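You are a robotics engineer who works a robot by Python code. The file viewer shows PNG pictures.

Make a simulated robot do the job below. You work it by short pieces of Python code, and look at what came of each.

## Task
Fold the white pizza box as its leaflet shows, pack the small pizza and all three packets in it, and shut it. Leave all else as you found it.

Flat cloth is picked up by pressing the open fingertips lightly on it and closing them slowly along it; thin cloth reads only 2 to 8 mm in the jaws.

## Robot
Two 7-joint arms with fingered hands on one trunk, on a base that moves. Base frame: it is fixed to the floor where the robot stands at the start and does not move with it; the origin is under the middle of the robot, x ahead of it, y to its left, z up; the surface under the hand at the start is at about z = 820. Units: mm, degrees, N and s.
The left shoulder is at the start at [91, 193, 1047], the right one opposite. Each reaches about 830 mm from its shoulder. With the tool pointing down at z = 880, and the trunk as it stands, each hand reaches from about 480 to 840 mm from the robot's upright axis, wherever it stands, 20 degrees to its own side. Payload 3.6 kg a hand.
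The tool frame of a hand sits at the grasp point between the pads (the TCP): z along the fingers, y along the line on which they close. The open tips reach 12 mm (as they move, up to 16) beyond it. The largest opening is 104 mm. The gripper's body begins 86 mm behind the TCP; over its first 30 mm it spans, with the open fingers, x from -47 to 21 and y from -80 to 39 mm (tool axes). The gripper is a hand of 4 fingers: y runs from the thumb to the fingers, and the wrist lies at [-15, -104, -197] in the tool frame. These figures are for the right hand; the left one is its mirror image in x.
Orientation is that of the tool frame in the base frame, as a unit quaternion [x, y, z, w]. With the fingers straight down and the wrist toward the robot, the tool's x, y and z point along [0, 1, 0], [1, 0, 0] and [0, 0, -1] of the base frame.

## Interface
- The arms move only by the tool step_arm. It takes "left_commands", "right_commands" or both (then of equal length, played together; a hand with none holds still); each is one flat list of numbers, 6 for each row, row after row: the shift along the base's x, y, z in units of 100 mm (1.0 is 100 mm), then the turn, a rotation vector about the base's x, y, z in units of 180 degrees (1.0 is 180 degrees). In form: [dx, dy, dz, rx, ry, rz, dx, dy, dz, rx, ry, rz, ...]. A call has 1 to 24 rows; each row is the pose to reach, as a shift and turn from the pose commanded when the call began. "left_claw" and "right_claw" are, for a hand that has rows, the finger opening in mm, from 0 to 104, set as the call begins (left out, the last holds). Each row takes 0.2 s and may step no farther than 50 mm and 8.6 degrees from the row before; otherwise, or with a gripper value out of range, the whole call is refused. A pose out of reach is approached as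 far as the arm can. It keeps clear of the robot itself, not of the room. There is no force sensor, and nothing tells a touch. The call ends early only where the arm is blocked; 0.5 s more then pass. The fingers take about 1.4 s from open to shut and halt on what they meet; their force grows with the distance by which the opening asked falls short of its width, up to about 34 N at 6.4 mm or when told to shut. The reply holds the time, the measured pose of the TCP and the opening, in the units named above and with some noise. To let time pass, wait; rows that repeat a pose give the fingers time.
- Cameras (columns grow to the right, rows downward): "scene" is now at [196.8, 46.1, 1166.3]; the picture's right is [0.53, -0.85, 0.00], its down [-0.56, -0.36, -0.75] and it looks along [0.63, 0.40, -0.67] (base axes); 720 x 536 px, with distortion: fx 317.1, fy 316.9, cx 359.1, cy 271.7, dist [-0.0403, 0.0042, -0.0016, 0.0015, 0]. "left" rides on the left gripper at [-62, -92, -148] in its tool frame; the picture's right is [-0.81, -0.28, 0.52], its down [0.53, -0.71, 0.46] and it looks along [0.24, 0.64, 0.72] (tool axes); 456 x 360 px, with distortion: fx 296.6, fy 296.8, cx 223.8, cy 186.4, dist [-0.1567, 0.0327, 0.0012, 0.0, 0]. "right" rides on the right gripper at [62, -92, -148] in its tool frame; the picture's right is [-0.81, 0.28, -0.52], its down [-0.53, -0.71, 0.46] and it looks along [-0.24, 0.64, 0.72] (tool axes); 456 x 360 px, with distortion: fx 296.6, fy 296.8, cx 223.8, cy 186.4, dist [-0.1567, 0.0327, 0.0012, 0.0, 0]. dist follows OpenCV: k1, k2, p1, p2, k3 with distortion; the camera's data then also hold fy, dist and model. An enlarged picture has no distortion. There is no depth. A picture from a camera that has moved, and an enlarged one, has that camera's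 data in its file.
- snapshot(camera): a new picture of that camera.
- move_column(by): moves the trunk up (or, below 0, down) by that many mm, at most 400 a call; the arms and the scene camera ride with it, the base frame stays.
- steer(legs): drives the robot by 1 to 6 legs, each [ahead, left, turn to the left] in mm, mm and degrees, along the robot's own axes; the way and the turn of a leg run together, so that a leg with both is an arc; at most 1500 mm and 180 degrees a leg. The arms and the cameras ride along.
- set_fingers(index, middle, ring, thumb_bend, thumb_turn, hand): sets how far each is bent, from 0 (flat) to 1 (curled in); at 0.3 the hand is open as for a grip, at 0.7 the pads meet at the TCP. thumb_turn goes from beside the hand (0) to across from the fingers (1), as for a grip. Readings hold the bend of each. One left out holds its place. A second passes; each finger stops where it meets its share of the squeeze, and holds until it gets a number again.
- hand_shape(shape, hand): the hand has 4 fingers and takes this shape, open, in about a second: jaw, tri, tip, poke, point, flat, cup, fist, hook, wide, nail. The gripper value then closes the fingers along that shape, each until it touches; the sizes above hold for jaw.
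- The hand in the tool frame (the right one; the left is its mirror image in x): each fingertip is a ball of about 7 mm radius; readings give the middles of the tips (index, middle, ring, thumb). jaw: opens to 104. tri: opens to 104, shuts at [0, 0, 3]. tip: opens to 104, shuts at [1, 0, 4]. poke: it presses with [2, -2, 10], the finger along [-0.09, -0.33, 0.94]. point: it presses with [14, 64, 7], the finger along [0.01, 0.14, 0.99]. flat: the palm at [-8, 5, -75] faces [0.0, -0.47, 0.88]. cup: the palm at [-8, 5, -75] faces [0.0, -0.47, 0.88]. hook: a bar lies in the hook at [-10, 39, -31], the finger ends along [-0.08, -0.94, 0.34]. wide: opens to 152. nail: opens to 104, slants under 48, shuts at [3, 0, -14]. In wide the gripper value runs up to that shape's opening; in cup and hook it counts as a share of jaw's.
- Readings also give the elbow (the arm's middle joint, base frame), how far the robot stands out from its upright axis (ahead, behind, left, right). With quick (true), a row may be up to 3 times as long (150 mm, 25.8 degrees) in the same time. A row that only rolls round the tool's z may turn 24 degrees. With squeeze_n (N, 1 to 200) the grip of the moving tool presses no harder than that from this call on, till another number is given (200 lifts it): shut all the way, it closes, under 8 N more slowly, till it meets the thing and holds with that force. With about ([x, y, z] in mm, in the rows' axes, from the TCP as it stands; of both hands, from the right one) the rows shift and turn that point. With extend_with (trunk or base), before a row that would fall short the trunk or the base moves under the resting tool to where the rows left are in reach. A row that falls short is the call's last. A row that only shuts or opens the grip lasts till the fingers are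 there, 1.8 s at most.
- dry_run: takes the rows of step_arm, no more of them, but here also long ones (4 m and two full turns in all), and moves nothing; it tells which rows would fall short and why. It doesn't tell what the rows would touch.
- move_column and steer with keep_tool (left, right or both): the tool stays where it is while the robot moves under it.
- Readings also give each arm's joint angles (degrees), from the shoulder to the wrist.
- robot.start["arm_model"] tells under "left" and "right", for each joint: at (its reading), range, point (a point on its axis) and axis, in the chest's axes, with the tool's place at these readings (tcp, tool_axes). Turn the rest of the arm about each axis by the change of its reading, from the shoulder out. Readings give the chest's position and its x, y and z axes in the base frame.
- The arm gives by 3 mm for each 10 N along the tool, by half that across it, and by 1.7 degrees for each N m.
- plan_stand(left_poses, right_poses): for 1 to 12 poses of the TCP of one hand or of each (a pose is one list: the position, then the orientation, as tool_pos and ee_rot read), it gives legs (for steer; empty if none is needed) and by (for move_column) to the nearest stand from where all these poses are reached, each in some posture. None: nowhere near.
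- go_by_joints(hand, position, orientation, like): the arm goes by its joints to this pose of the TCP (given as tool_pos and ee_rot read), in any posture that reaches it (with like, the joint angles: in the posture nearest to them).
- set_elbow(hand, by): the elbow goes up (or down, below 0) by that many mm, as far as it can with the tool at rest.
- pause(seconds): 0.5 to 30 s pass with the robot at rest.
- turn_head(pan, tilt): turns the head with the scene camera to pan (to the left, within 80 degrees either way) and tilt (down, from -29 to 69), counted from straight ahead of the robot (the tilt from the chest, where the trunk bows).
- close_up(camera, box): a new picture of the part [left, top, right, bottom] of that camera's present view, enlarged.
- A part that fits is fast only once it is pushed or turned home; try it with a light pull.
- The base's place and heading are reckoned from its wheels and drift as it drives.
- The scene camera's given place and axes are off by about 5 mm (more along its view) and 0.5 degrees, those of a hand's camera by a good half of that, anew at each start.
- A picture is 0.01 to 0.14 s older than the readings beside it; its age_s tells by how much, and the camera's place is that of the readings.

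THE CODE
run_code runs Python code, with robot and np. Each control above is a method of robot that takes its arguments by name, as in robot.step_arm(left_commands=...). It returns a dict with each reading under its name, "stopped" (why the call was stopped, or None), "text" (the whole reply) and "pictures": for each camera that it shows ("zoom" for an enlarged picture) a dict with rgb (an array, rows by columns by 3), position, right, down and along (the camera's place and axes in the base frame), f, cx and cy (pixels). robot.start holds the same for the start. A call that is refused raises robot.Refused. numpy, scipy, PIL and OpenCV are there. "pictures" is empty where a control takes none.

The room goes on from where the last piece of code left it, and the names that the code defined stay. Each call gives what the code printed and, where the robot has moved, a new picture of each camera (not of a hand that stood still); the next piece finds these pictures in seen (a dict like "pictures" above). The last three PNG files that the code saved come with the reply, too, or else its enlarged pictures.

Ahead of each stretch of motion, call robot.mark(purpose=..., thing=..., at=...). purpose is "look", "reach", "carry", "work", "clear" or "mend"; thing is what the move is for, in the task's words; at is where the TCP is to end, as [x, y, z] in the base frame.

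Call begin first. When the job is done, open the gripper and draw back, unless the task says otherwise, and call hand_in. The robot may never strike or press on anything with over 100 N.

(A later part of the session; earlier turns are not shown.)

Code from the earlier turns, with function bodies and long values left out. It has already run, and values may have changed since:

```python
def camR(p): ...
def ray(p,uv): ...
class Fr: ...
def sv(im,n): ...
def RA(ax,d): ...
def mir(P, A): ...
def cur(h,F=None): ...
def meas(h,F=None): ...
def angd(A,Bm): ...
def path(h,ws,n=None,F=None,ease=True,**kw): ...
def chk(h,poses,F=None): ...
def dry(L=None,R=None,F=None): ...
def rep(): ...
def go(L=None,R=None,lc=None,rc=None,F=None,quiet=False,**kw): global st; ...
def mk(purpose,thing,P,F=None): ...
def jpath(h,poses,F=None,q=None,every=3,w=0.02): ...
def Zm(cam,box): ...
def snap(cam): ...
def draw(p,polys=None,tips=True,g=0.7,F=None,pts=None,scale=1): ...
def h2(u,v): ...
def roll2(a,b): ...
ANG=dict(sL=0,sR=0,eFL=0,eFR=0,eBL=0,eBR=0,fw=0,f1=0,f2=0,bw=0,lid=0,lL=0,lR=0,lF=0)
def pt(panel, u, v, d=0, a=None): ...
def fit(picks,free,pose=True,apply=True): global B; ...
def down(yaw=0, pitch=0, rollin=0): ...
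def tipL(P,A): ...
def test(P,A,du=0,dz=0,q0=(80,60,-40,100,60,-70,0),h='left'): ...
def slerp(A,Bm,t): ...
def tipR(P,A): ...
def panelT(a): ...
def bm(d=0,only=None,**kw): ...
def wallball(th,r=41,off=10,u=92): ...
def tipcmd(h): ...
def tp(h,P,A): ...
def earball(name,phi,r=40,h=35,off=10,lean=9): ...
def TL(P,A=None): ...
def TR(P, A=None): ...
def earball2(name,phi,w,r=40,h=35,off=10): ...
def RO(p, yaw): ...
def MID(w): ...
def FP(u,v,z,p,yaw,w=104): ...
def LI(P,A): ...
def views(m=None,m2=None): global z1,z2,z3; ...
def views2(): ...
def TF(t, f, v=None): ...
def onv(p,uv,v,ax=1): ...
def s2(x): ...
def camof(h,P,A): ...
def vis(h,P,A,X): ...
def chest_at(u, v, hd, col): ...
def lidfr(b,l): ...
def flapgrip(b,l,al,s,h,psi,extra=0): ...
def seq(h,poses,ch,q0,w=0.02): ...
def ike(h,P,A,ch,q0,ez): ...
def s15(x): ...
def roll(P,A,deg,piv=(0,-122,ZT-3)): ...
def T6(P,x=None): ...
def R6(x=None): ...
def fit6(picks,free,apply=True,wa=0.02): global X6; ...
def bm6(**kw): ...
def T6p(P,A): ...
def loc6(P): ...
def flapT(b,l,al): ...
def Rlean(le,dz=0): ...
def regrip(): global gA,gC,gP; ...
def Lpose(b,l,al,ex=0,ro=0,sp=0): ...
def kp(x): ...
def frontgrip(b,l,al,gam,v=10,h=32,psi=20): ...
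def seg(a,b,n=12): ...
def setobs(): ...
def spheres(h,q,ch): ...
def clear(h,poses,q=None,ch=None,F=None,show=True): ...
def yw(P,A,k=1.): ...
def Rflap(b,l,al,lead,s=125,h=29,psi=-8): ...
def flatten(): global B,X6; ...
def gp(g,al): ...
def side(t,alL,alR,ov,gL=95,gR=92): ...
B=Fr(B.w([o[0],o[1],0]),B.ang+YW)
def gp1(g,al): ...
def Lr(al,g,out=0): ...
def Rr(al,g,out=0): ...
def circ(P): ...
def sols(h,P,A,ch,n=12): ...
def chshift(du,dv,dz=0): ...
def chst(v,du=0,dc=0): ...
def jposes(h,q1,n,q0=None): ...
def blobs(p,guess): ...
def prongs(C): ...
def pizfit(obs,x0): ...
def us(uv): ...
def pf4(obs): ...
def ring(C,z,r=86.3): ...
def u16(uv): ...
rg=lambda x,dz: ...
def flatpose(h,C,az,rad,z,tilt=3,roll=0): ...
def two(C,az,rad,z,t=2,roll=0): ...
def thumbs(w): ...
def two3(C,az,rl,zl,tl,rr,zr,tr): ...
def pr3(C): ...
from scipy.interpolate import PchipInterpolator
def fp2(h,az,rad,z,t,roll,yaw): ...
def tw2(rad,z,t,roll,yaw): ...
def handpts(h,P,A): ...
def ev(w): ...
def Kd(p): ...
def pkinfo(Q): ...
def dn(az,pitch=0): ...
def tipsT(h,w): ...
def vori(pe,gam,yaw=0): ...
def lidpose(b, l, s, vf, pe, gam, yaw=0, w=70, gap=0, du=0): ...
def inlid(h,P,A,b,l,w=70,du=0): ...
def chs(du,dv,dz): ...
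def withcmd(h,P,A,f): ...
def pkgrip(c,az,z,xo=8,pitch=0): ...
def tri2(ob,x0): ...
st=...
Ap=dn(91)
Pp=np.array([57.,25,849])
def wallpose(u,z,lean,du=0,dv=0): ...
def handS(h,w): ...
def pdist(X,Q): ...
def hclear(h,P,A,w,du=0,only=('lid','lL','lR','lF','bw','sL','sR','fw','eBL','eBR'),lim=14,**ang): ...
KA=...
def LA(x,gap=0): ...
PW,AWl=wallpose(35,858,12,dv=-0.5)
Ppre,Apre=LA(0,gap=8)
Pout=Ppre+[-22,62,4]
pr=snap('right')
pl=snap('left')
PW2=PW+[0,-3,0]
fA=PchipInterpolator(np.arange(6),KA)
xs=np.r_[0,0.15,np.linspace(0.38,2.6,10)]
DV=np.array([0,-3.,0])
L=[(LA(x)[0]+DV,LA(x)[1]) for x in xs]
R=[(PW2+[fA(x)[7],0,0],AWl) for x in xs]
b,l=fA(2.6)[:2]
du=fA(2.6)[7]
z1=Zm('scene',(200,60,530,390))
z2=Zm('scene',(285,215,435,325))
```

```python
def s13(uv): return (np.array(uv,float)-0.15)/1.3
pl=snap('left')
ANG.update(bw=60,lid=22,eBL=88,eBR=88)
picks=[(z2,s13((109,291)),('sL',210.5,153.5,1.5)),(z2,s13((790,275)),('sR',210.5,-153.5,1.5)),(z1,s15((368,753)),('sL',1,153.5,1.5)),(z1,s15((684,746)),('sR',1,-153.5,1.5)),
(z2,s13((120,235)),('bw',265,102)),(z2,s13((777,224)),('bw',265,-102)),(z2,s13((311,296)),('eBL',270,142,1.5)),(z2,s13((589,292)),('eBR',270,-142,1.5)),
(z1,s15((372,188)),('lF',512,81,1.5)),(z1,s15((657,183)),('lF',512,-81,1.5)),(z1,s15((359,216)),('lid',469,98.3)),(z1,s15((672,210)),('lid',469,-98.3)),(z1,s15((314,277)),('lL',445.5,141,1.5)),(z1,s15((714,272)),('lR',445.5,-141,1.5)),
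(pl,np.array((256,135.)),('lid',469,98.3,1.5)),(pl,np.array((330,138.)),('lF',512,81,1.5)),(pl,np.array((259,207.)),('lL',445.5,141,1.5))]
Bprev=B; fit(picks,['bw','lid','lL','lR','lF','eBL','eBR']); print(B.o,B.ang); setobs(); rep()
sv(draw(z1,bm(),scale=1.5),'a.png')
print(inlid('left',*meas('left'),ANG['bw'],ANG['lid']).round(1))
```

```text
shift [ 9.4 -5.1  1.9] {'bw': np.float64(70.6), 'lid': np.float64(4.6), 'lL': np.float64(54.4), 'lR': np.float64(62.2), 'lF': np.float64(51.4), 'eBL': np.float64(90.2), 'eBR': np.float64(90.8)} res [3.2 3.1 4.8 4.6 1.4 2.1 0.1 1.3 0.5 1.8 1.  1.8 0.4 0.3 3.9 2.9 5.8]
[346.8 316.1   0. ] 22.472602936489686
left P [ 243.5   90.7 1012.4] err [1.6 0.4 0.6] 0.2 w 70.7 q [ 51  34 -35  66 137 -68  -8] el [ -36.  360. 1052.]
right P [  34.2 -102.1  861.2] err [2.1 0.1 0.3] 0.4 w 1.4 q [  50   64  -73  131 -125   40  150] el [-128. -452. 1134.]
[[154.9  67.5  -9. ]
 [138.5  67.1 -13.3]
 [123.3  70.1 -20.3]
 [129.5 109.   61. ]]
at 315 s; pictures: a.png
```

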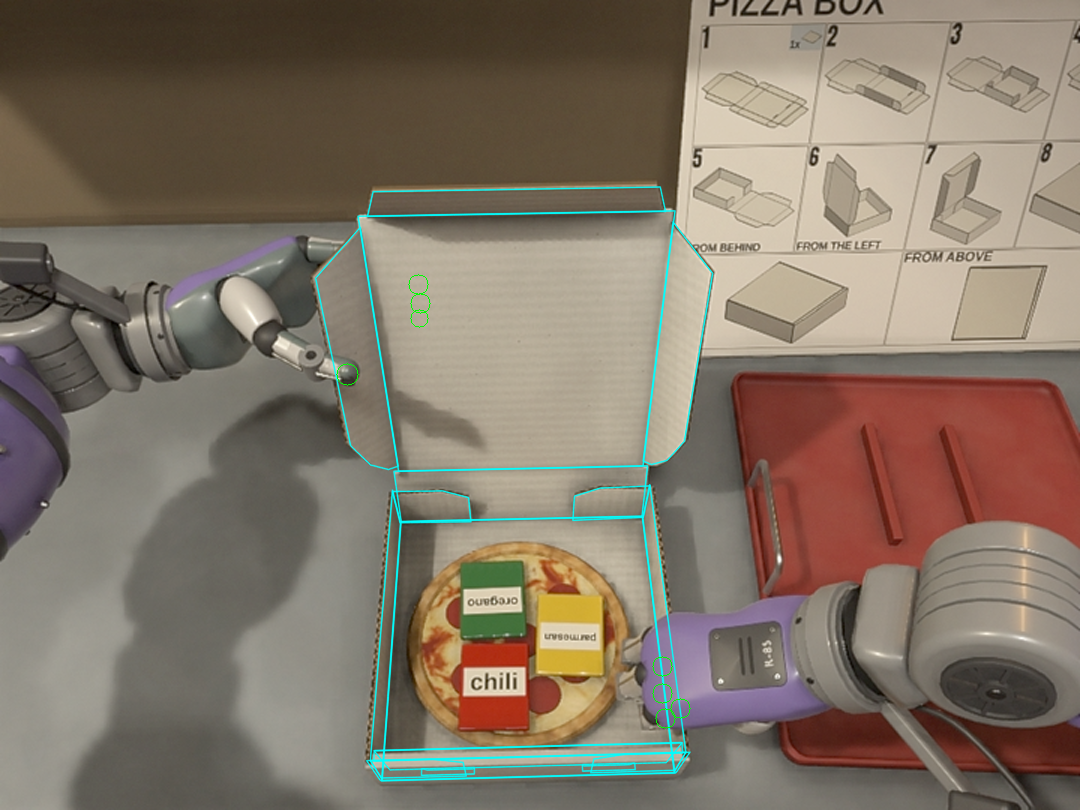

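```python
X6=np.zeros(6)
fit6(picks,['bw','lid','lL','lR','lF','eBL','eBR'],wa=0.02)
for m in[('floor',213,102,3),('floor',213,-102,3),('floor',0,102,3),('floor',0,-102,3)]: print(m,(T6(pt(*m))-[0,0,820.5]).round(1))
sv(draw(z1,bm6(),scale=1.5),'a.png'); sv(draw(pl,bm6(),scale=2),'b.png'); pr=snap('right'); sv(draw(pr,bm6(),scale=2),'c.png')
```

```text
X6 [-0.6 -0.4  1.8 -0.5  1.8 -0.3] {'bw': np.float64(72.7), 'lid': np.float64(4.1), 'lL': np.float64(55.0), 'lR': np.float64(60.4), 'lF': np.float64(49.6), 'eBL': np.float64(89.7), 'eBR': np.float64(90.3)} res [3.2 2.9 2.4 3.3 0.7 0.4 0.7 0.8 1.  0.6 2.4 2.  2.3 1.2 2.9 1.5 3.5]
('floor', 213, 102, 3) [212.8 101.   -2.5]
('floor', 213, -102, 3) [ 211.7 -103.    -0.8]
('floor', 0, 102, 3) [ -0.1 102.2   4.3]
('floor', 0, -102, 3) [  -1.2 -101.8    6. ]
at 315 s; pictures: a.png, b.png, c.png
```

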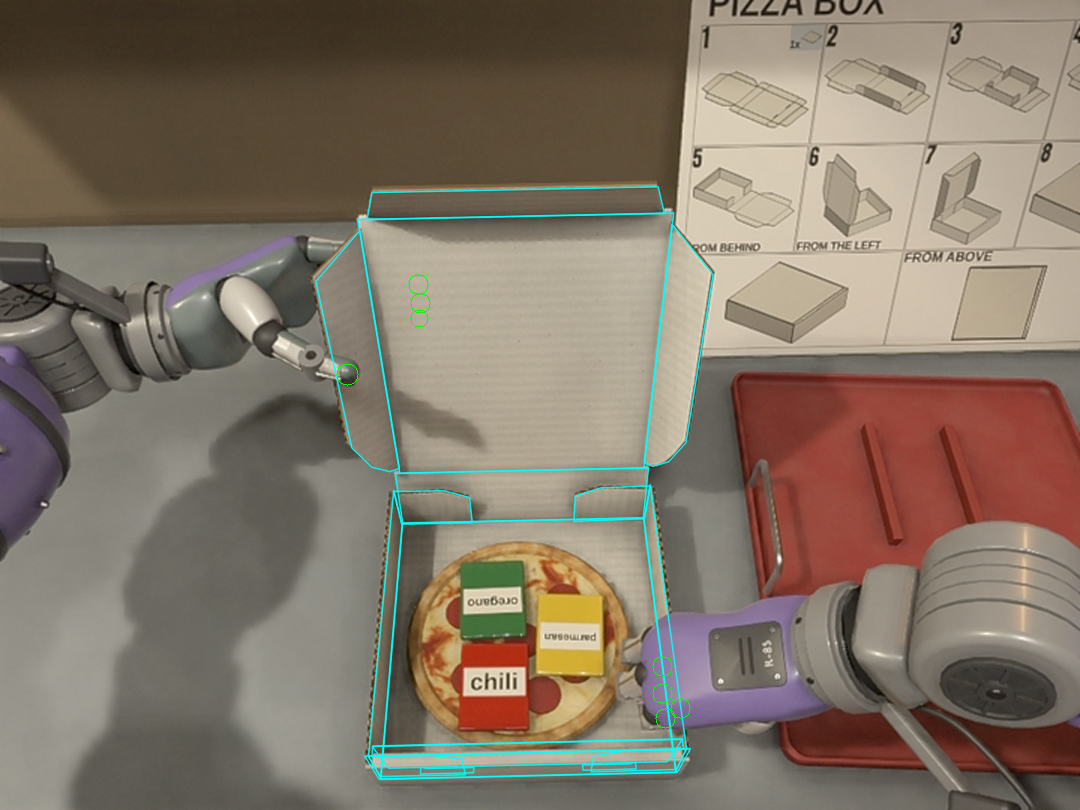

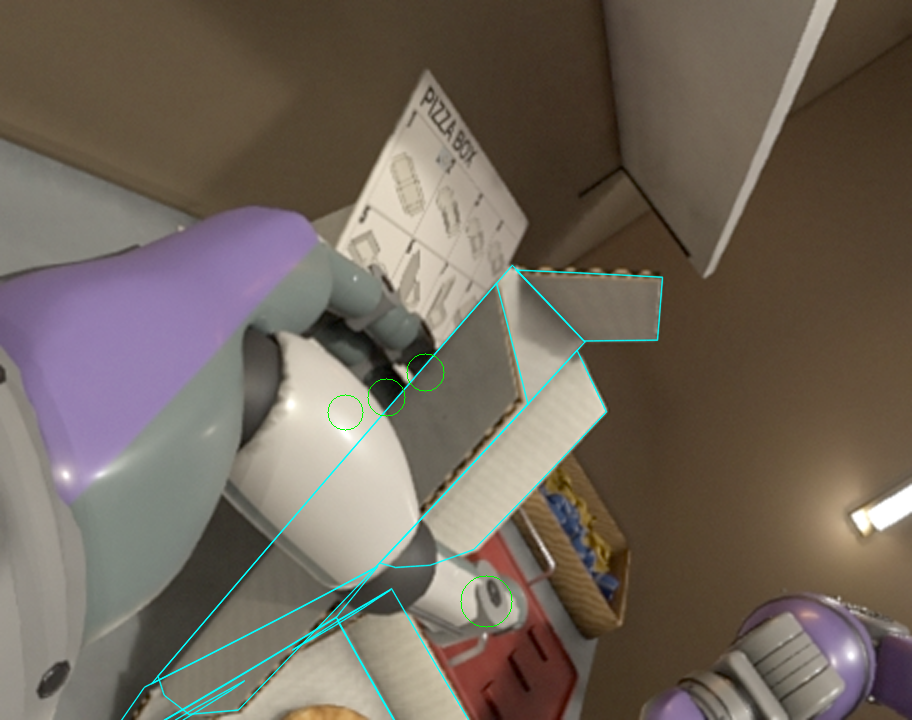

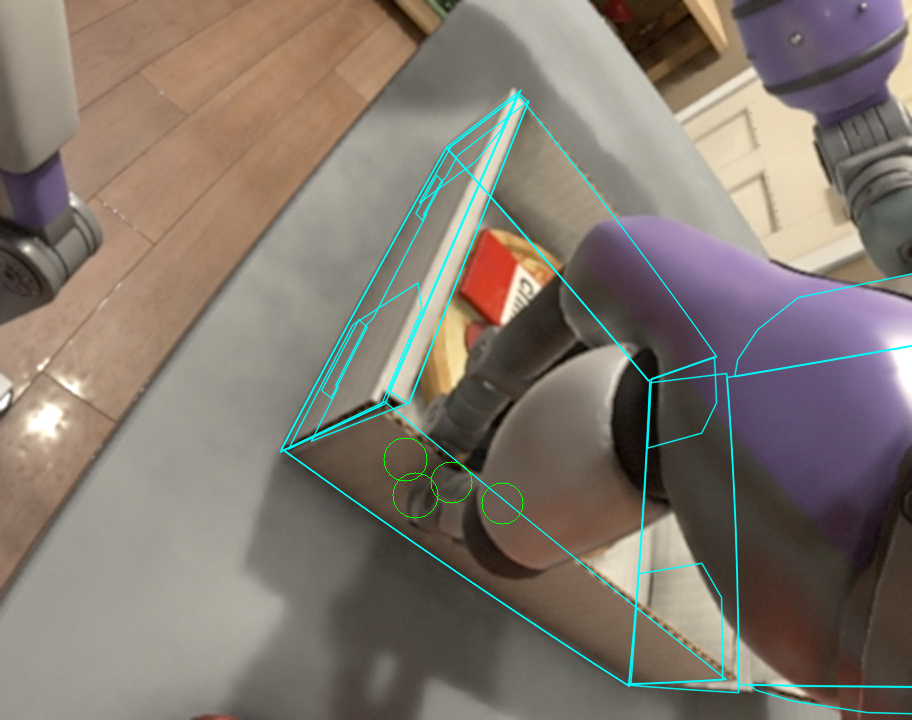

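```python
X6=np.zeros(6); PL0,AL0=cur('left'); PR0,AR0=cur('right')
KB=np.array([(72,4,138.5,67,89.5,50,13.4,0),(82,8,139,69,78,43,10,7),(87,17,140,68,65,35,6,16),(89,29,141,64,53,29,2.5,24),(89.5,40.5,142,59,42,25,0,30)],float)
fB=PchipInterpolator(np.arange(5),KB)
def LB_(x):
    b,l,s,vf,pe,g,yw_,du=fB(x); return lidpose(b,l,s,vf,pe,g,yw_,70,0,du)
print(LB_(0)[0]-PL0,angd(LB_(0)[1],AL0))
e0=PL0-LB_(0)[0]
xs=np.linspace(0,4,12)[1:]
L=[(LB_(x)[0]+e0*max(0,1-x/1.5),LB_(x)[1]) for x in xs]; R=[(PR0+[fB(x)[7],0,0],AR0) for x in xs]
print(chk('left',L)); clear('left',L); clear('right',R)
for x,(P,A),(P2,A2) in list(zip(xs,L,R))[1::2]+[(xs[-1],L[-1],R[-1])]:
    b,l,s,vf,pe,g,yw_,du=fB(x)
    print(round(x,1),inlid('left',P,A,b,l,70,du).round().astype(int).tolist(),hclear('left',P,A,70,du,bw=b,lid=l,lim=9),hclear('right',P2,A2,3,du,only=('lid','lR','lF'),lim=40,bw=b,lid=l))
for dz,lean in((15,12),(28,12),(28,22)):
    P,A=wallpose(34,858+dz,lean,30); print(dz,lean,hclear('right',P,A,26,30,only=('lid','lR','lF'),lim=60,bw=89.5,lid=40.5))
```

```text
[-3. -1.  2.] 2.0575618915510567
[14.6  6.5]
left {'table': (134, 0, 1), 'box': (134, 0, 8), 'handles': (362, 10, 8), 'pizza': (254, 10, 8)} [ 55.  39. -40.  82. 120. -86. -39.]
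right {'table': (113, 10, 8), 'box': (61, 0, 8), 'handles': (85, 10, 8), 'pizza': (158, 10, 8)} [  53.   62.  -73.  126. -120.   41.  146.]
0.7 [[155, 69, -10], [138, 69, -13], [123, 73, -20], [135, 118, 57]] {'lid:tip0': 0, 'lid:f0': 8, 'table': 148} {'table': 29}
1.5 [[156, 68, -9], [139, 69, -12], [124, 72, -18], [140, 127, 51]] {'lid:tip0': -1, 'lid:f0': 7, 'lL:thumb': 8, 'table': 165} {'table': 29}
2.2 [[157, 67, -8], [140, 68, -11], [125, 70, -18], [144, 135, 42]] {'lid:tip0': -1, 'lid:f0': 8, 'lL:thumb': 4, 'table': 171} {'table': 29}
2.9 [[158, 64, -8], [141, 64, -11], [125, 66, -17], [147, 137, 34]] {'lid:tip0': -2, 'lid:f0': 8, 'lL:thumb': 4, 'table': 162} {'table': 29}
3.6 [[159, 61, -8], [142, 61, -11], [126, 62, -17], [148, 137, 28]] {'lid:tip0': -2, 'lid:f0': 8, 'lL:thumb': 6, 'table': 150} {'lR:body': 31, 'table': 29}
4.0 [[159, 59, -9], [142, 59, -10], [126, 60, -17], [148, 137, 25]] {'lid:tip0': -2, 'lid:f0': 9, 'lL:thumb': 6, 'table': 143} {'lR:body': 19, 'table': 29}
15 12 {'lid:body': 50, 'lR:body': 13, 'lF:body': 44, 'table': 44}
28 12 {'lid:body': 42, 'lR:body': 10, 'lF:body': 33, 'table': 57}
28 22 {'lid:body': 55, 'lR:body': 27, 'lF:body': 36, 'table': 56}
at 315 s; pictures: none, as the robot has not moved
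```

```python
mk('work','white pizza box: lid, fold over',L[-1][0])
go(L,R); print(st['left_fingertips'],st['right_fingertips'])
B=Fr(B.w([30,0,0]),B.ang); ANG.update(bw=89,lid=41); setobs()
z1=Zm('scene',(200,110,530,390)); sv(draw(z1,bm(),scale=1.5),'a.png')
pl=snap('left'); sv(draw(pl,bm(),scale=2),'b.png'); pr=snap('right'); sv(draw(pr,bm(),scale=2),'c.png')
```

```text
left P [143.9  98.6 987.7] err [ 1.3 -0.2  1.2] 0.4 w 68.2 q [ 56  38 -40  81 120 -87 -39] el [ -27.  377. 1077.]
right P [  63.3 -101.7  860.9] err [ 1.2  0.4 -0. ] 0.5 w 1.3 q [  54   62  -74  126 -118   41  145] el [-113. -445. 1131.]
[[-5.5, 42.2, 2.9], [11.5, 41.9, 4.0], [27.7, 43.1, -0.1], [-0.4, -43.0, 3.7]] [[7.1, 5.9, 2.7], [-9.8, 8.1, 3.2], [-27.1, 9.6, -0.7], [1.3, -5.3, 2.4]]
at 318 s; pictures: scene, right, left, a.png, b.png, c.png
```

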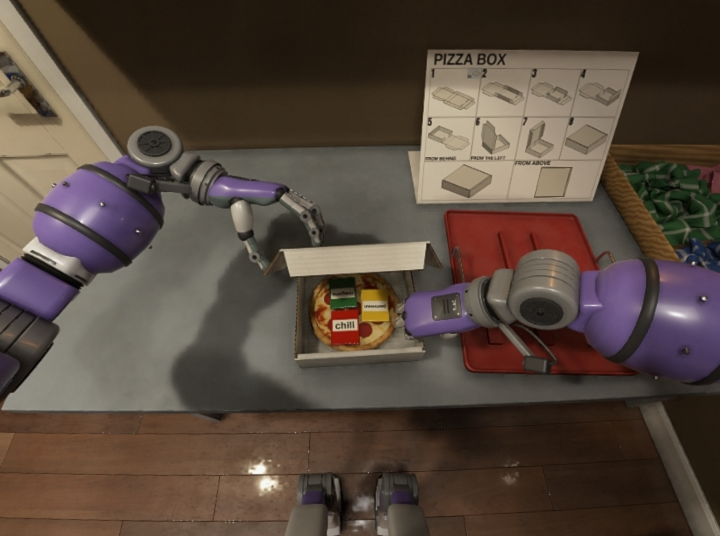

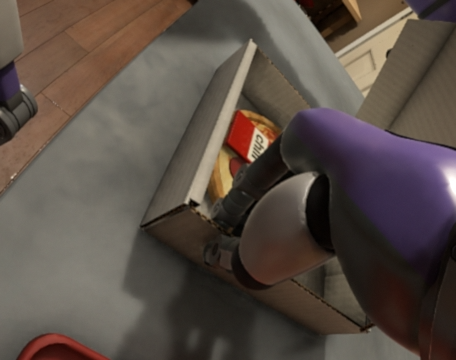

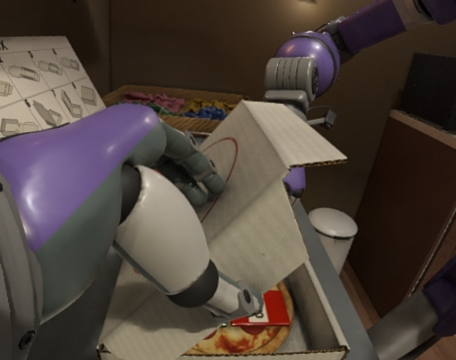

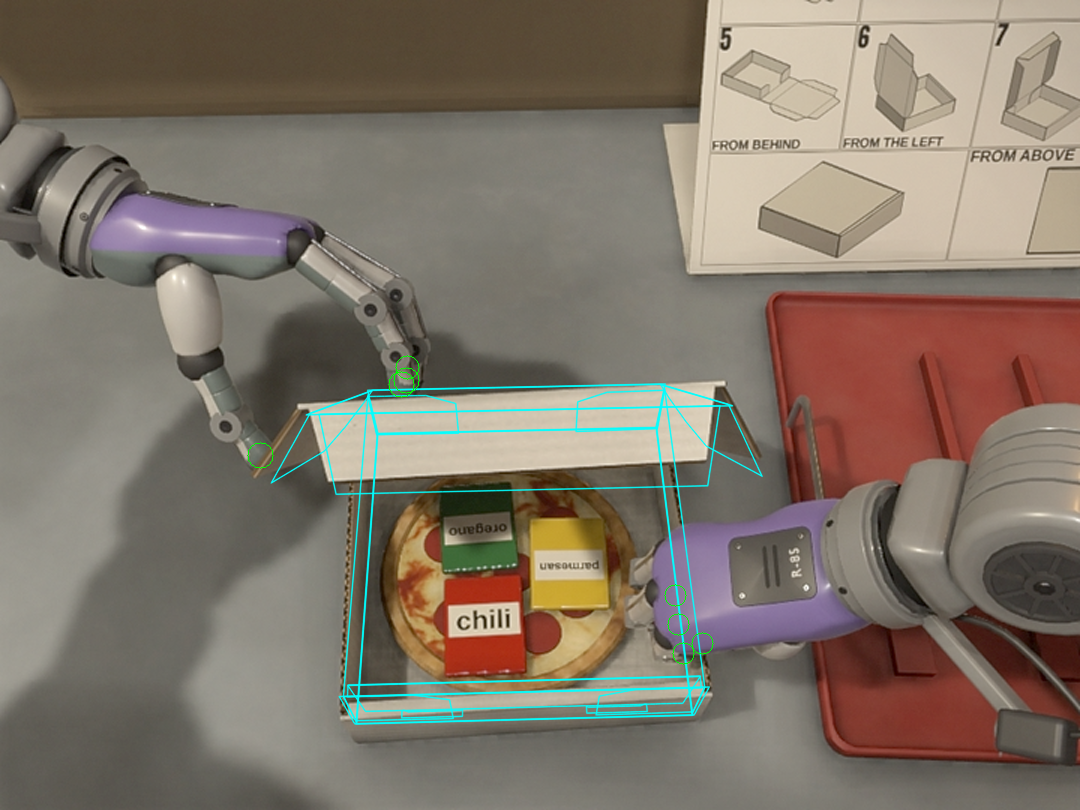

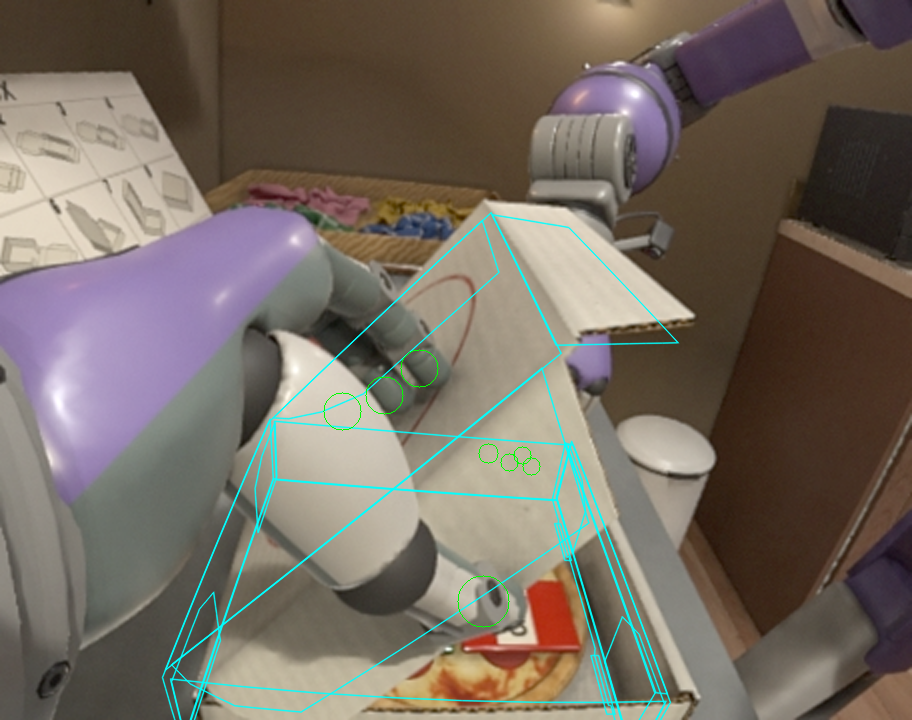

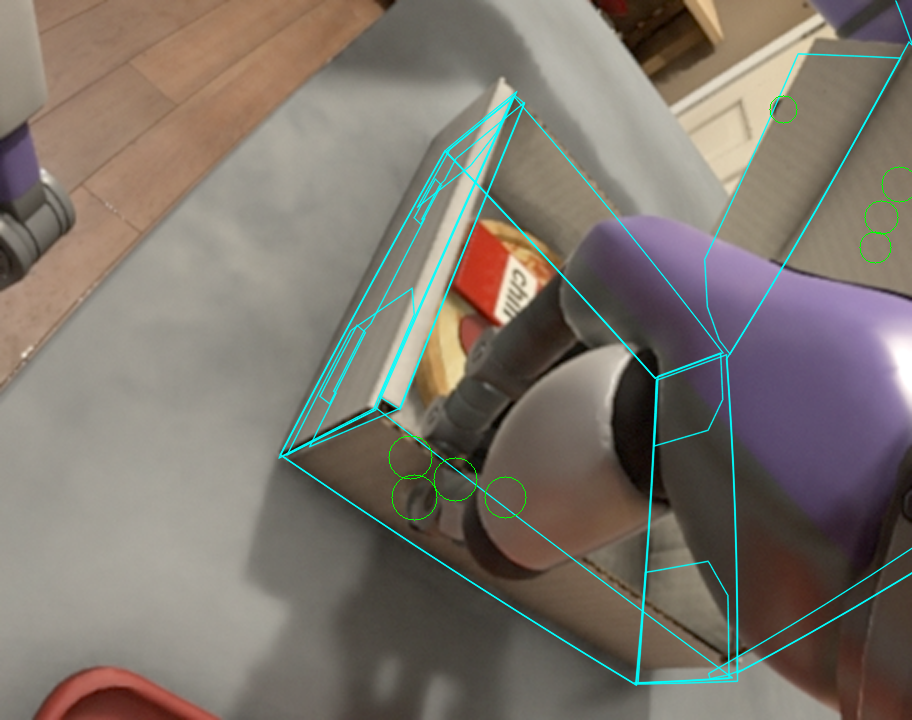

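```python
picks=[(z1,s15((298,406)),('lid',469,98.3,1.5)),(z1,s15((724,382)),('lid',469,-98.3,1.5)),(z1,s15((329,483)),('lF',512,81,1.5)),(z1,s15((704,461)),('lF',512,-81,1.5)),(z1,s15((254,477)),('lL',445.5,141,1.5)),(z1,s15((761,456)),('lR',445.5,-141,1.5)),
(z1,s15((340,717)),('fw',-53,103.5,3)),(z1,s15((713,693)),('fw',-53,-103.5,3)),(z1,s15((355,742)),('fw',0,103.5,3)),(z1,s15((699,720)),('fw',0,-103.5,3)),
(pl,s2((485,200)),('lid',469,-98.3,3)),(pl,s2((563,348)),('lid',469,98.3,3)),(pl,s2((569,207)),('lF',512,-81,3)),(pl,s2((694,319)),('lF',512,81,1.5)),(pl,s2((610,527)),('lL',445.5,141,1.5)),(pl,s2((686,698)),('sL',1,153.5,1.5)),
(pr,s2((502-3,78-5)),('fw',-53,103.5,3)),(pr,s2((376-3,406-5)),('fw',-53,-103.5,3)),(pr,s2((281-3,454-5)),('fw',0,-103.5,3)),(pr,s2((726-3,657-5)),('sR',210.5,-153.5,1.5))]
X6=np.zeros(6); fit6(picks,['bw','lid','lL','lR','lF'],wa=0.02)
for m in[('floor',213,102,3),('floor',213,-102,3),('floor',0,102,3),('floor',0,-102,3)]: print(m,(T6(pt(*m))-[0,0,820.5]).round(1))
sv(draw(z1,bm6(),scale=1.5),'a.png'); sv(draw(pl,bm6(),scale=2),'b.png')
zz=Zm('left',(70,270,190,360)); sv(draw(zz,bm6(),scale=1.6),'c.png')
```

```text
X6 [-6.1  3.2 -0.3 -0.4  1.3  2.3] {'bw': np.float64(91.5), 'lid': np.float64(36.5), 'lL': np.float64(49.3), 'lR': np.float64(57.6), 'lF': np.float64(47.8)} res [2.6 1.5 1.6 0.4 2.5 0.9 1.1 1.3 1.8 1.2 3.5 2.2 3.3 0.8 0.8 1.1 1.7 0.6 2.8 5.8]
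('floor', 213, 102, 3) [202.5 109.4  -3.6]
('floor', 213, -102, 3) [210.8 -94.4  -2. ]
('floor', 0, 102, 3) [-10.2 100.8   1.3]
('floor', 0, -102, 3) [  -1.9 -103.     2.9]
at 318 s; pictures: a.png, b.png, c.png
```

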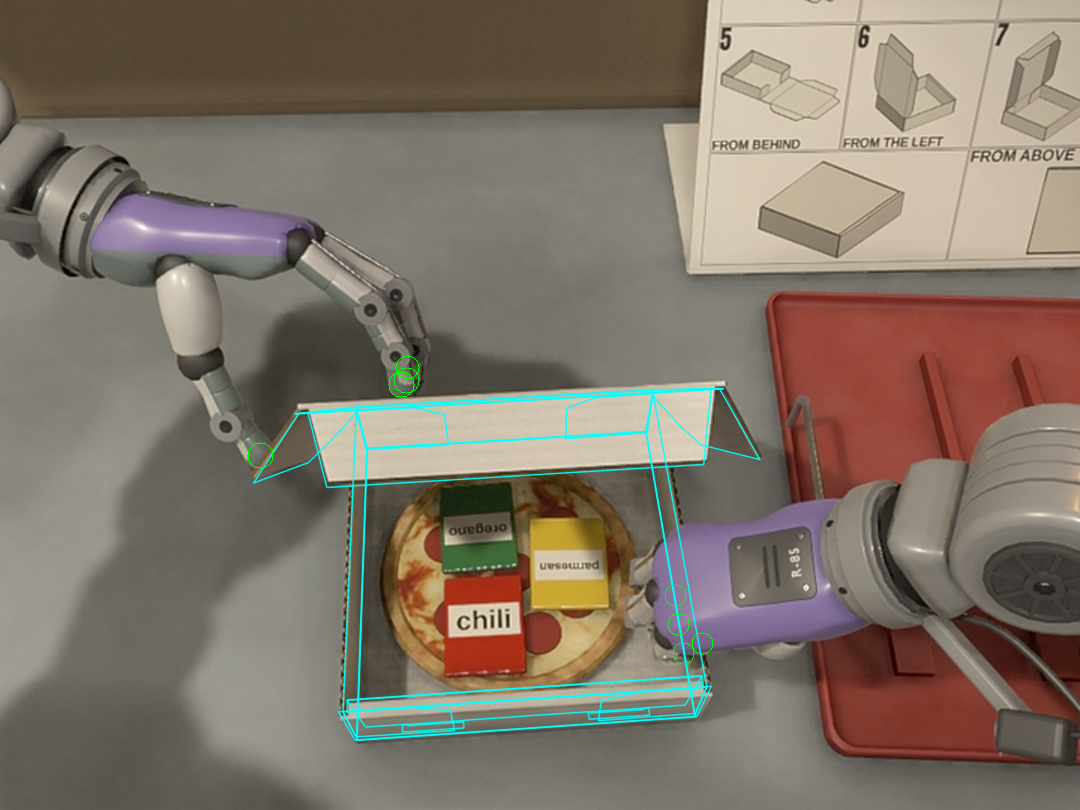

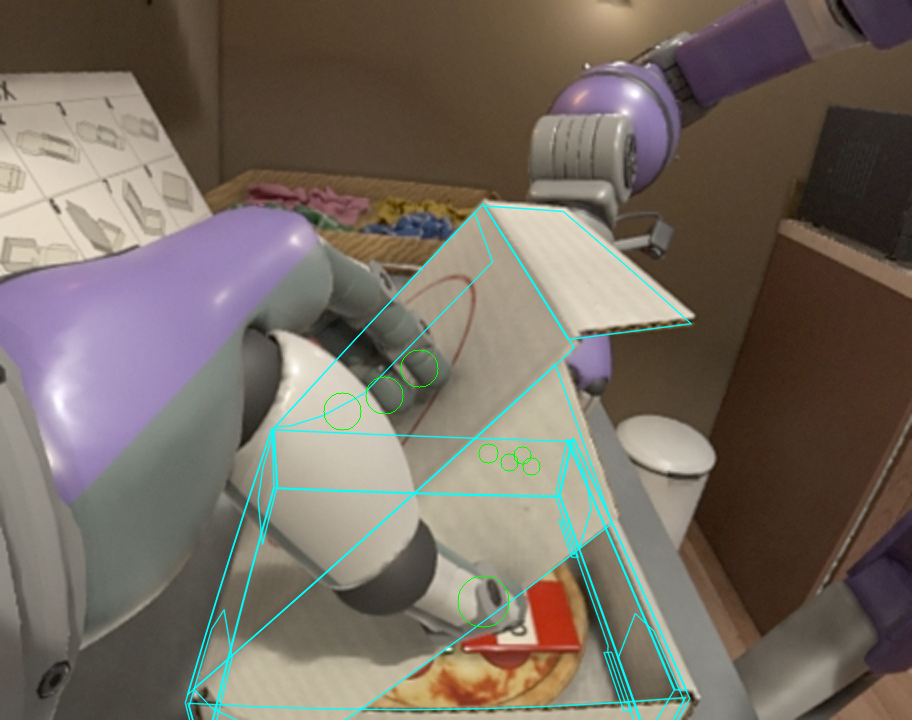

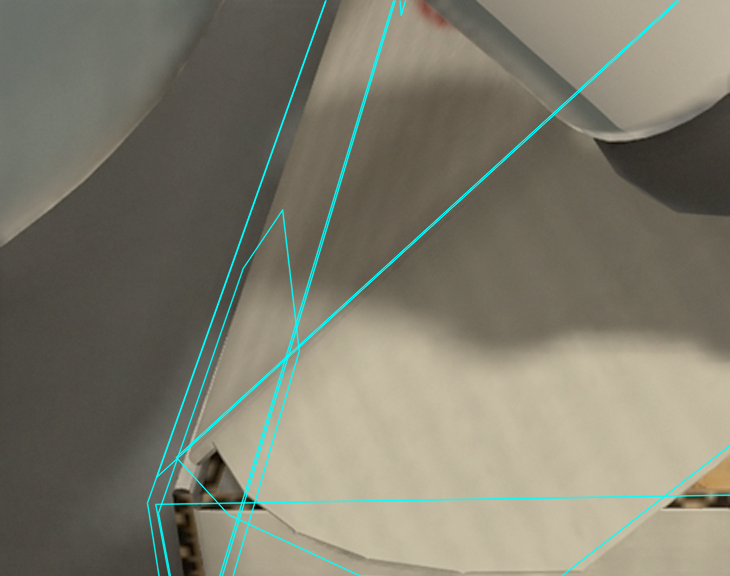

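```python
X6=np.zeros(6); fit(picks,['bw','lid','lL','lR','lF']); print(B.o,B.ang); setobs(); rep()
b,l=ANG['bw'],ANG['lid']; o,Fm=flapT(b,l,ANG['lL'])
pts=[]
for uv in[(215,445),(245,493),(293,530),(367,558),(463,572),(583,570)]:
    d=B.R.T@np.array(ray(zz,u16(uv))).reshape(3); c=B.l(zz['position']); k=((o-1.5*Fm[:,2]-c)@Fm[:,2])/(d@Fm[:,2]); x=Fm.T@(c+k*d-o); pts.append(x[:2]); print(x.round(1))
for uv in[(200,509),(700,507)]:
    d=B.R.T@np.array(ray(zz,u16(uv))).reshape(3); c=B.l(zz['position']); k=(104-c[1])/d[1]; print('wall top',(c+k*d).round(1))
for uv in[(190,462)]:
    d=B.R.T@np.array(ray(zz,u16(uv))).reshape(3); c=B.l(zz['position']); k=(98.3-c[1])/d[1]; print('lid rear corner',(c+k*d).round(1),lidfr(b,l)[0])
print(inlid('left',*meas('left'),b,l).round(1))
```

```text
shift [-4.9 -0.3  2.5] {'bw': np.float64(87.5), 'lid': np.float64(40.5), 'lL': np.float64(49.5), 'lR': np.float64(57.5), 'lF': np.float64(46.2)} res [2.3 2.  1.1 0.9 1.8 0.7 1.4 1.6 1.5 2.6 3.8 3.1 3.6 1.  1.5 2.3 0.4 2.2 3.  6.2]
[370.1 325.5   0. ] 24.933713197934235
left P [122.9  93.7 987.7] err [ 1.3 -0.2  1.2] 0.4 w 68.2 q [ 56  38 -40  81 120 -87 -39] el [ -36.  380. 1077.]
right P [  33.8 -103.   860.9] err [ 1.2  0.4 -0. ] 0.5 w 1.3 q [  54   62  -74  126 -118   41  145] el [-157. -439. 1131.]
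[19.   5.8 -1.5]
[19.9 13.1 -1.5]
[24.5 20.6 -1.5]
[33.4 29.  -1.5]
[46.  37.3 -1.5]
[62.1 45.3 -1.5]
wall top [203.5 104.  874.7]
wall top [136.4 104.  874.6]
lid rear corner [206.5  98.3 876. ] [215.3   0.  874.2]
[[155.9  54.   -9.3]
 [139.1  53.1 -11.7]
 [123.5  53.2 -18.5]
 [141.7 132.1  21.6]]
at 318 s; pictures: none, as the robot has not moved
```

```python
b,l=ANG['bw'],ANG['lid']; PR0,AR0=cur('right'); H,d,n=lidfr(b,l)
def Vp(b,l,s,vf,pe,g,gap=0): return lidpose(b,l,s,vf,pe,g,0,70,gap)
PV,AV=mir(*Vp(b,l,139,55,43,25,gap=1.5)); print(PV,inlid('right',PV,AV,b,l).round(1))
A1=RA([0,1,0],-8)@AR0
ws1=[(PR0+[-3,-1,16],slerp(AR0,A1,0.5)),(PR0+[-8,-6,33],A1)]
ws2=[(np.array([25,-165,922.]),slerp(A1,AV,0.1)),(np.array([72,-212,975.]),slerp(A1,AV,0.42)),(np.array([140,-180,1018.]),slerp(A1,AV,0.8)),(PV-30*n+[0,-22,0],AV),(PV,AV)]
R1=ws1; R2=withcmd('right',*ws1[-1],lambda:path('right',ws2,n=16))
print(chk('right',R1+R2)); clear('right',R1+R2); jpath('right',R1+R2,every=4)
for i,(P,A) in enumerate(R1+R2): print(i,P.round(),hclear('right',P,A,26 if i<5 else 70,lim=20,only=('lid','lR','lF','sR','fw')))
dry(None,R1+R2)
```

```text
[121.5 -94.8 988.3] [[ 155.9  -55.2  -10. ]
 [ 139.   -55.   -12.2]
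 [ 123.3  -55.8  -18.8]
 [ 144.5 -132.7   23.7]]
[26.7  5.6]
right {'table': (128, 0, 8), 'box': (73, 0, 8), 'handles': (101, 0, 8), 'pizza': (172, 0, 8)} [ 72.  40. -65.  72. -45.  84. 131.]
0 [  52.   64.  -72.  131. -126.   40.  150.] 0.0 0.0 [-168. -445. 1137.]
4 [ 56.  79. -69. 132. -96.  36. 128.] 0.0 0.0 [-208. -475. 1203.]
8 [ 65.  72. -61. 107. -59.  65. 114.] 0.0 0.0 [-168. -464. 1193.]
12 [ 77.  51. -62.  76. -50.  87. 123.] 0.0 0.0 [ -70. -408. 1165.]
16 [ 75.  39. -65.  67. -44.  87. 131.] 0.0 0.0 [ -35. -358. 1133.]
17 [ 72.  40. -65.  72. -45.  84. 131.] 0.0 0.0 [ -46. -365. 1126.]
0 [  30. -104.  877.] {'sR:tip1': 9, 'sR:thumb': 14, 'sR:f0': 17, 'fw:tip0': 19, 'fw:f0': 16, 'table': 45}
1 [  25. -109.  894.] {'sR:tip0': 12, 'fw:tip0': 18, 'table': 61}
2 [  25. -130.  903.] {'sR:tip0': 16, 'table': 70}
3 [  25. -150.  913.] {'table': 81}
4 [  25. -167.  924.] {'table': 92}
5 [  31. -182.  936.] {'lR:p2': 13, 'table': 102}
6 [  43. -197.  950.] {'lR:p1': 17, 'table': 115}
7 [  58. -208.  964.] {'table': 127}
8 [  73. -212.  976.] {'table': 138}
9 [  90. -210.  989.] {'table': 150}
10 [ 109. -204. 1001.] {'table': 161}
11 [ 126. -196. 1011.] {'table': 171}
12 [ 137. -185. 1017.] {'table': 176}
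13 [ 142. -171. 1017.] {'table': 175}
14 [ 144. -145. 1014.] {'table': 171}
15 [ 145. -120. 1008.] {'table': 165}
16 [ 138. -105. 1000.] {'table': 157}
17 [121. -95. 988.] {'lid:tip0': 0, 'lid:f0': 10, 'lR:thumb': 6, 'lR:t': 16, 'table': 145}
every row is in reach
right fingertips at the last pose, as now bent (base frame): [[514.0, 296.0, 993.0], [525.0, 303.0, 982.0], [539.0, 309.0, 974.0], [520.0, 287.0, 987.0]]
at 318 s; pictures: scene
```

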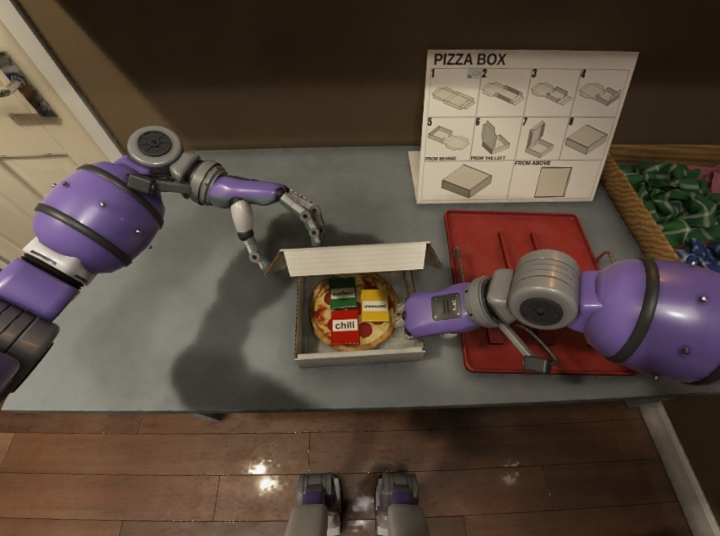

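```python
mk('clear','white pizza box: right wall',R1[-1][0])
go(None,[(PR0,AR0)],rc=26)
z1=Zm('scene',(200,110,530,390)); sv(draw(z1,bm(),scale=1.5),'a.png')
z1b=Zm('scene',(200,110,530,390)); print(np.abs(z1b['rgb'].astype(float)-z1['rgb']).mean())
```

```text
left P [122.9  93.6 988. ] err [ 1.3 -0.3  1.5] 0.3 w 69.8 q [ 56  38 -40  81 120 -86 -39] el [ -36.  380. 1077.]
right P [  34.  -103.2  861.1] err [1.4 0.2 0.2] 0.2 w 27.7 q [  54   62  -74  126 -119   41  146] el [-157. -439. 1131.]
0.7988828875171468
at 319 s; pictures: scene, right, a.png
```

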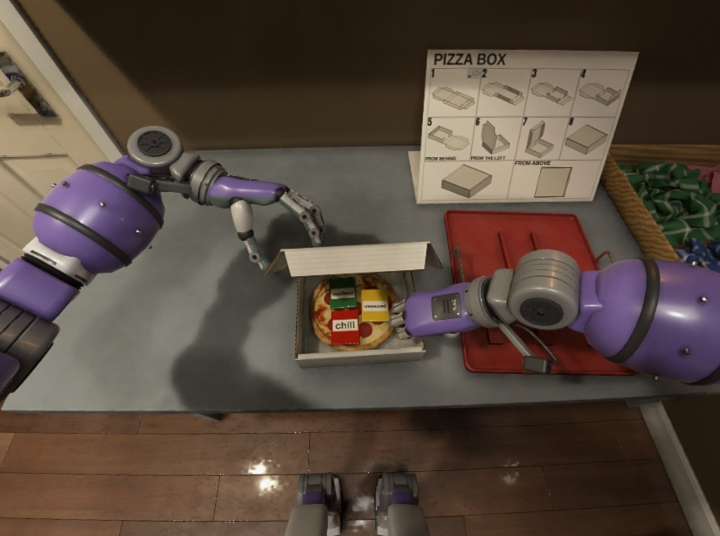

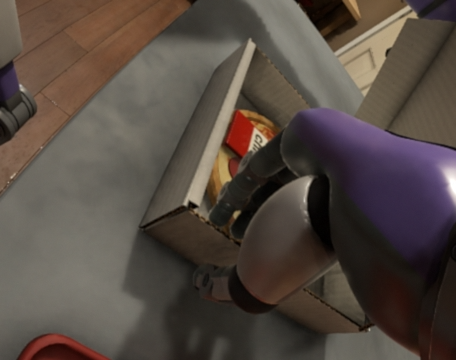

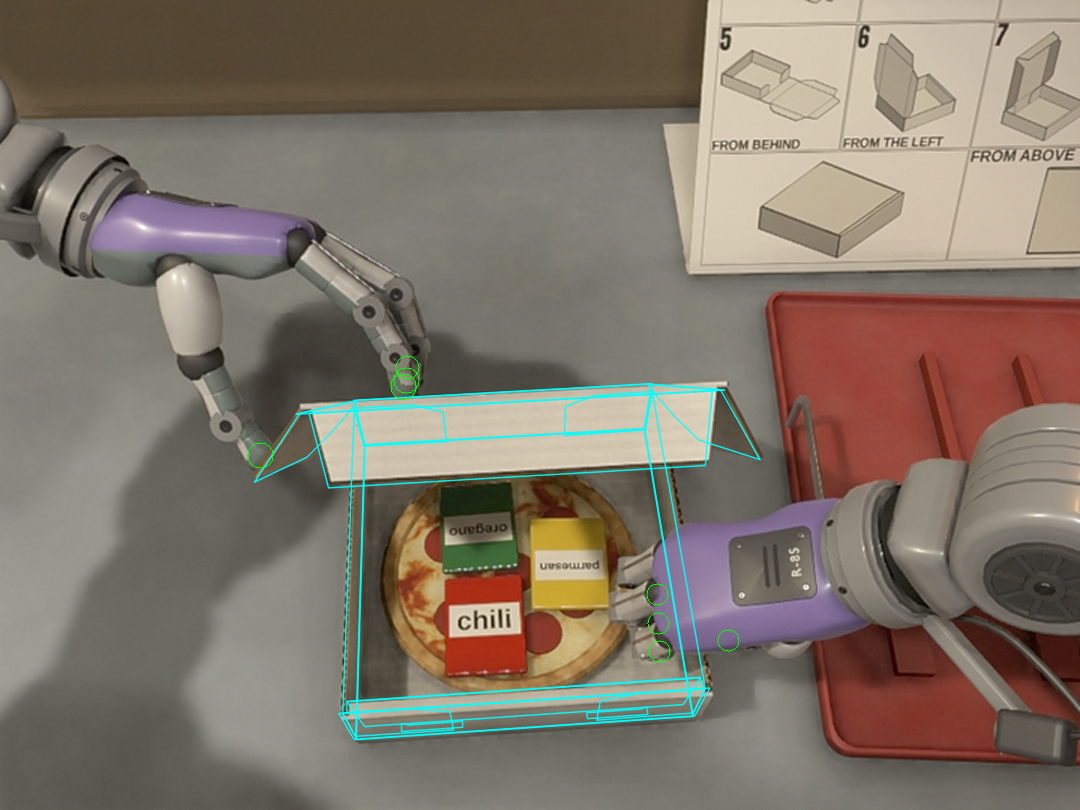

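```python
mk('reach',"white pizza box: lid's right flap",PV)
RR=R1+R2
if go(None,RR[:5],quiet=True): go(None,RR[5:],rc=70)
z1=Zm('scene',(200,110,530,390)); sv(draw(z1,bm(),scale=1.5),'a.png')
pl=snap('left'); sv(draw(pl,bm(),scale=2),'b.png'); pr=snap('right'); sv(draw(pr,bm(),scale=2),'c.png')
for h in('left','right'): print(inlid(h,*meas(h),b,l).round(1))
```

```text
left P [122.9  93.8 988.2] err [ 1.3 -0.1  1.7] 0.3 w 71.7 q [ 56  38 -40  81 120 -86 -39] el [ -33.  382. 1075.]
right P [123.9 -93.4 989.2] err [2.4 1.3 0.9] 0.2 w 66.7 q [ 74  41 -68  72 -43  82 130] el [ -40. -368. 1129.]
[[156.4  54.1  -9.6]
 [139.6  53.3 -12. ]
 [124.   53.4 -18.8]
 [142.1 132.2  21.3]]
[[ 155.   -53.9  -12.5]
 [ 138.2  -53.7  -14.8]
 [ 122.5  -54.5  -21.3]
 [ 143.7 -131.3   21.2]]
at 324 s; pictures: scene, right, a.png, b.png, c.png
```

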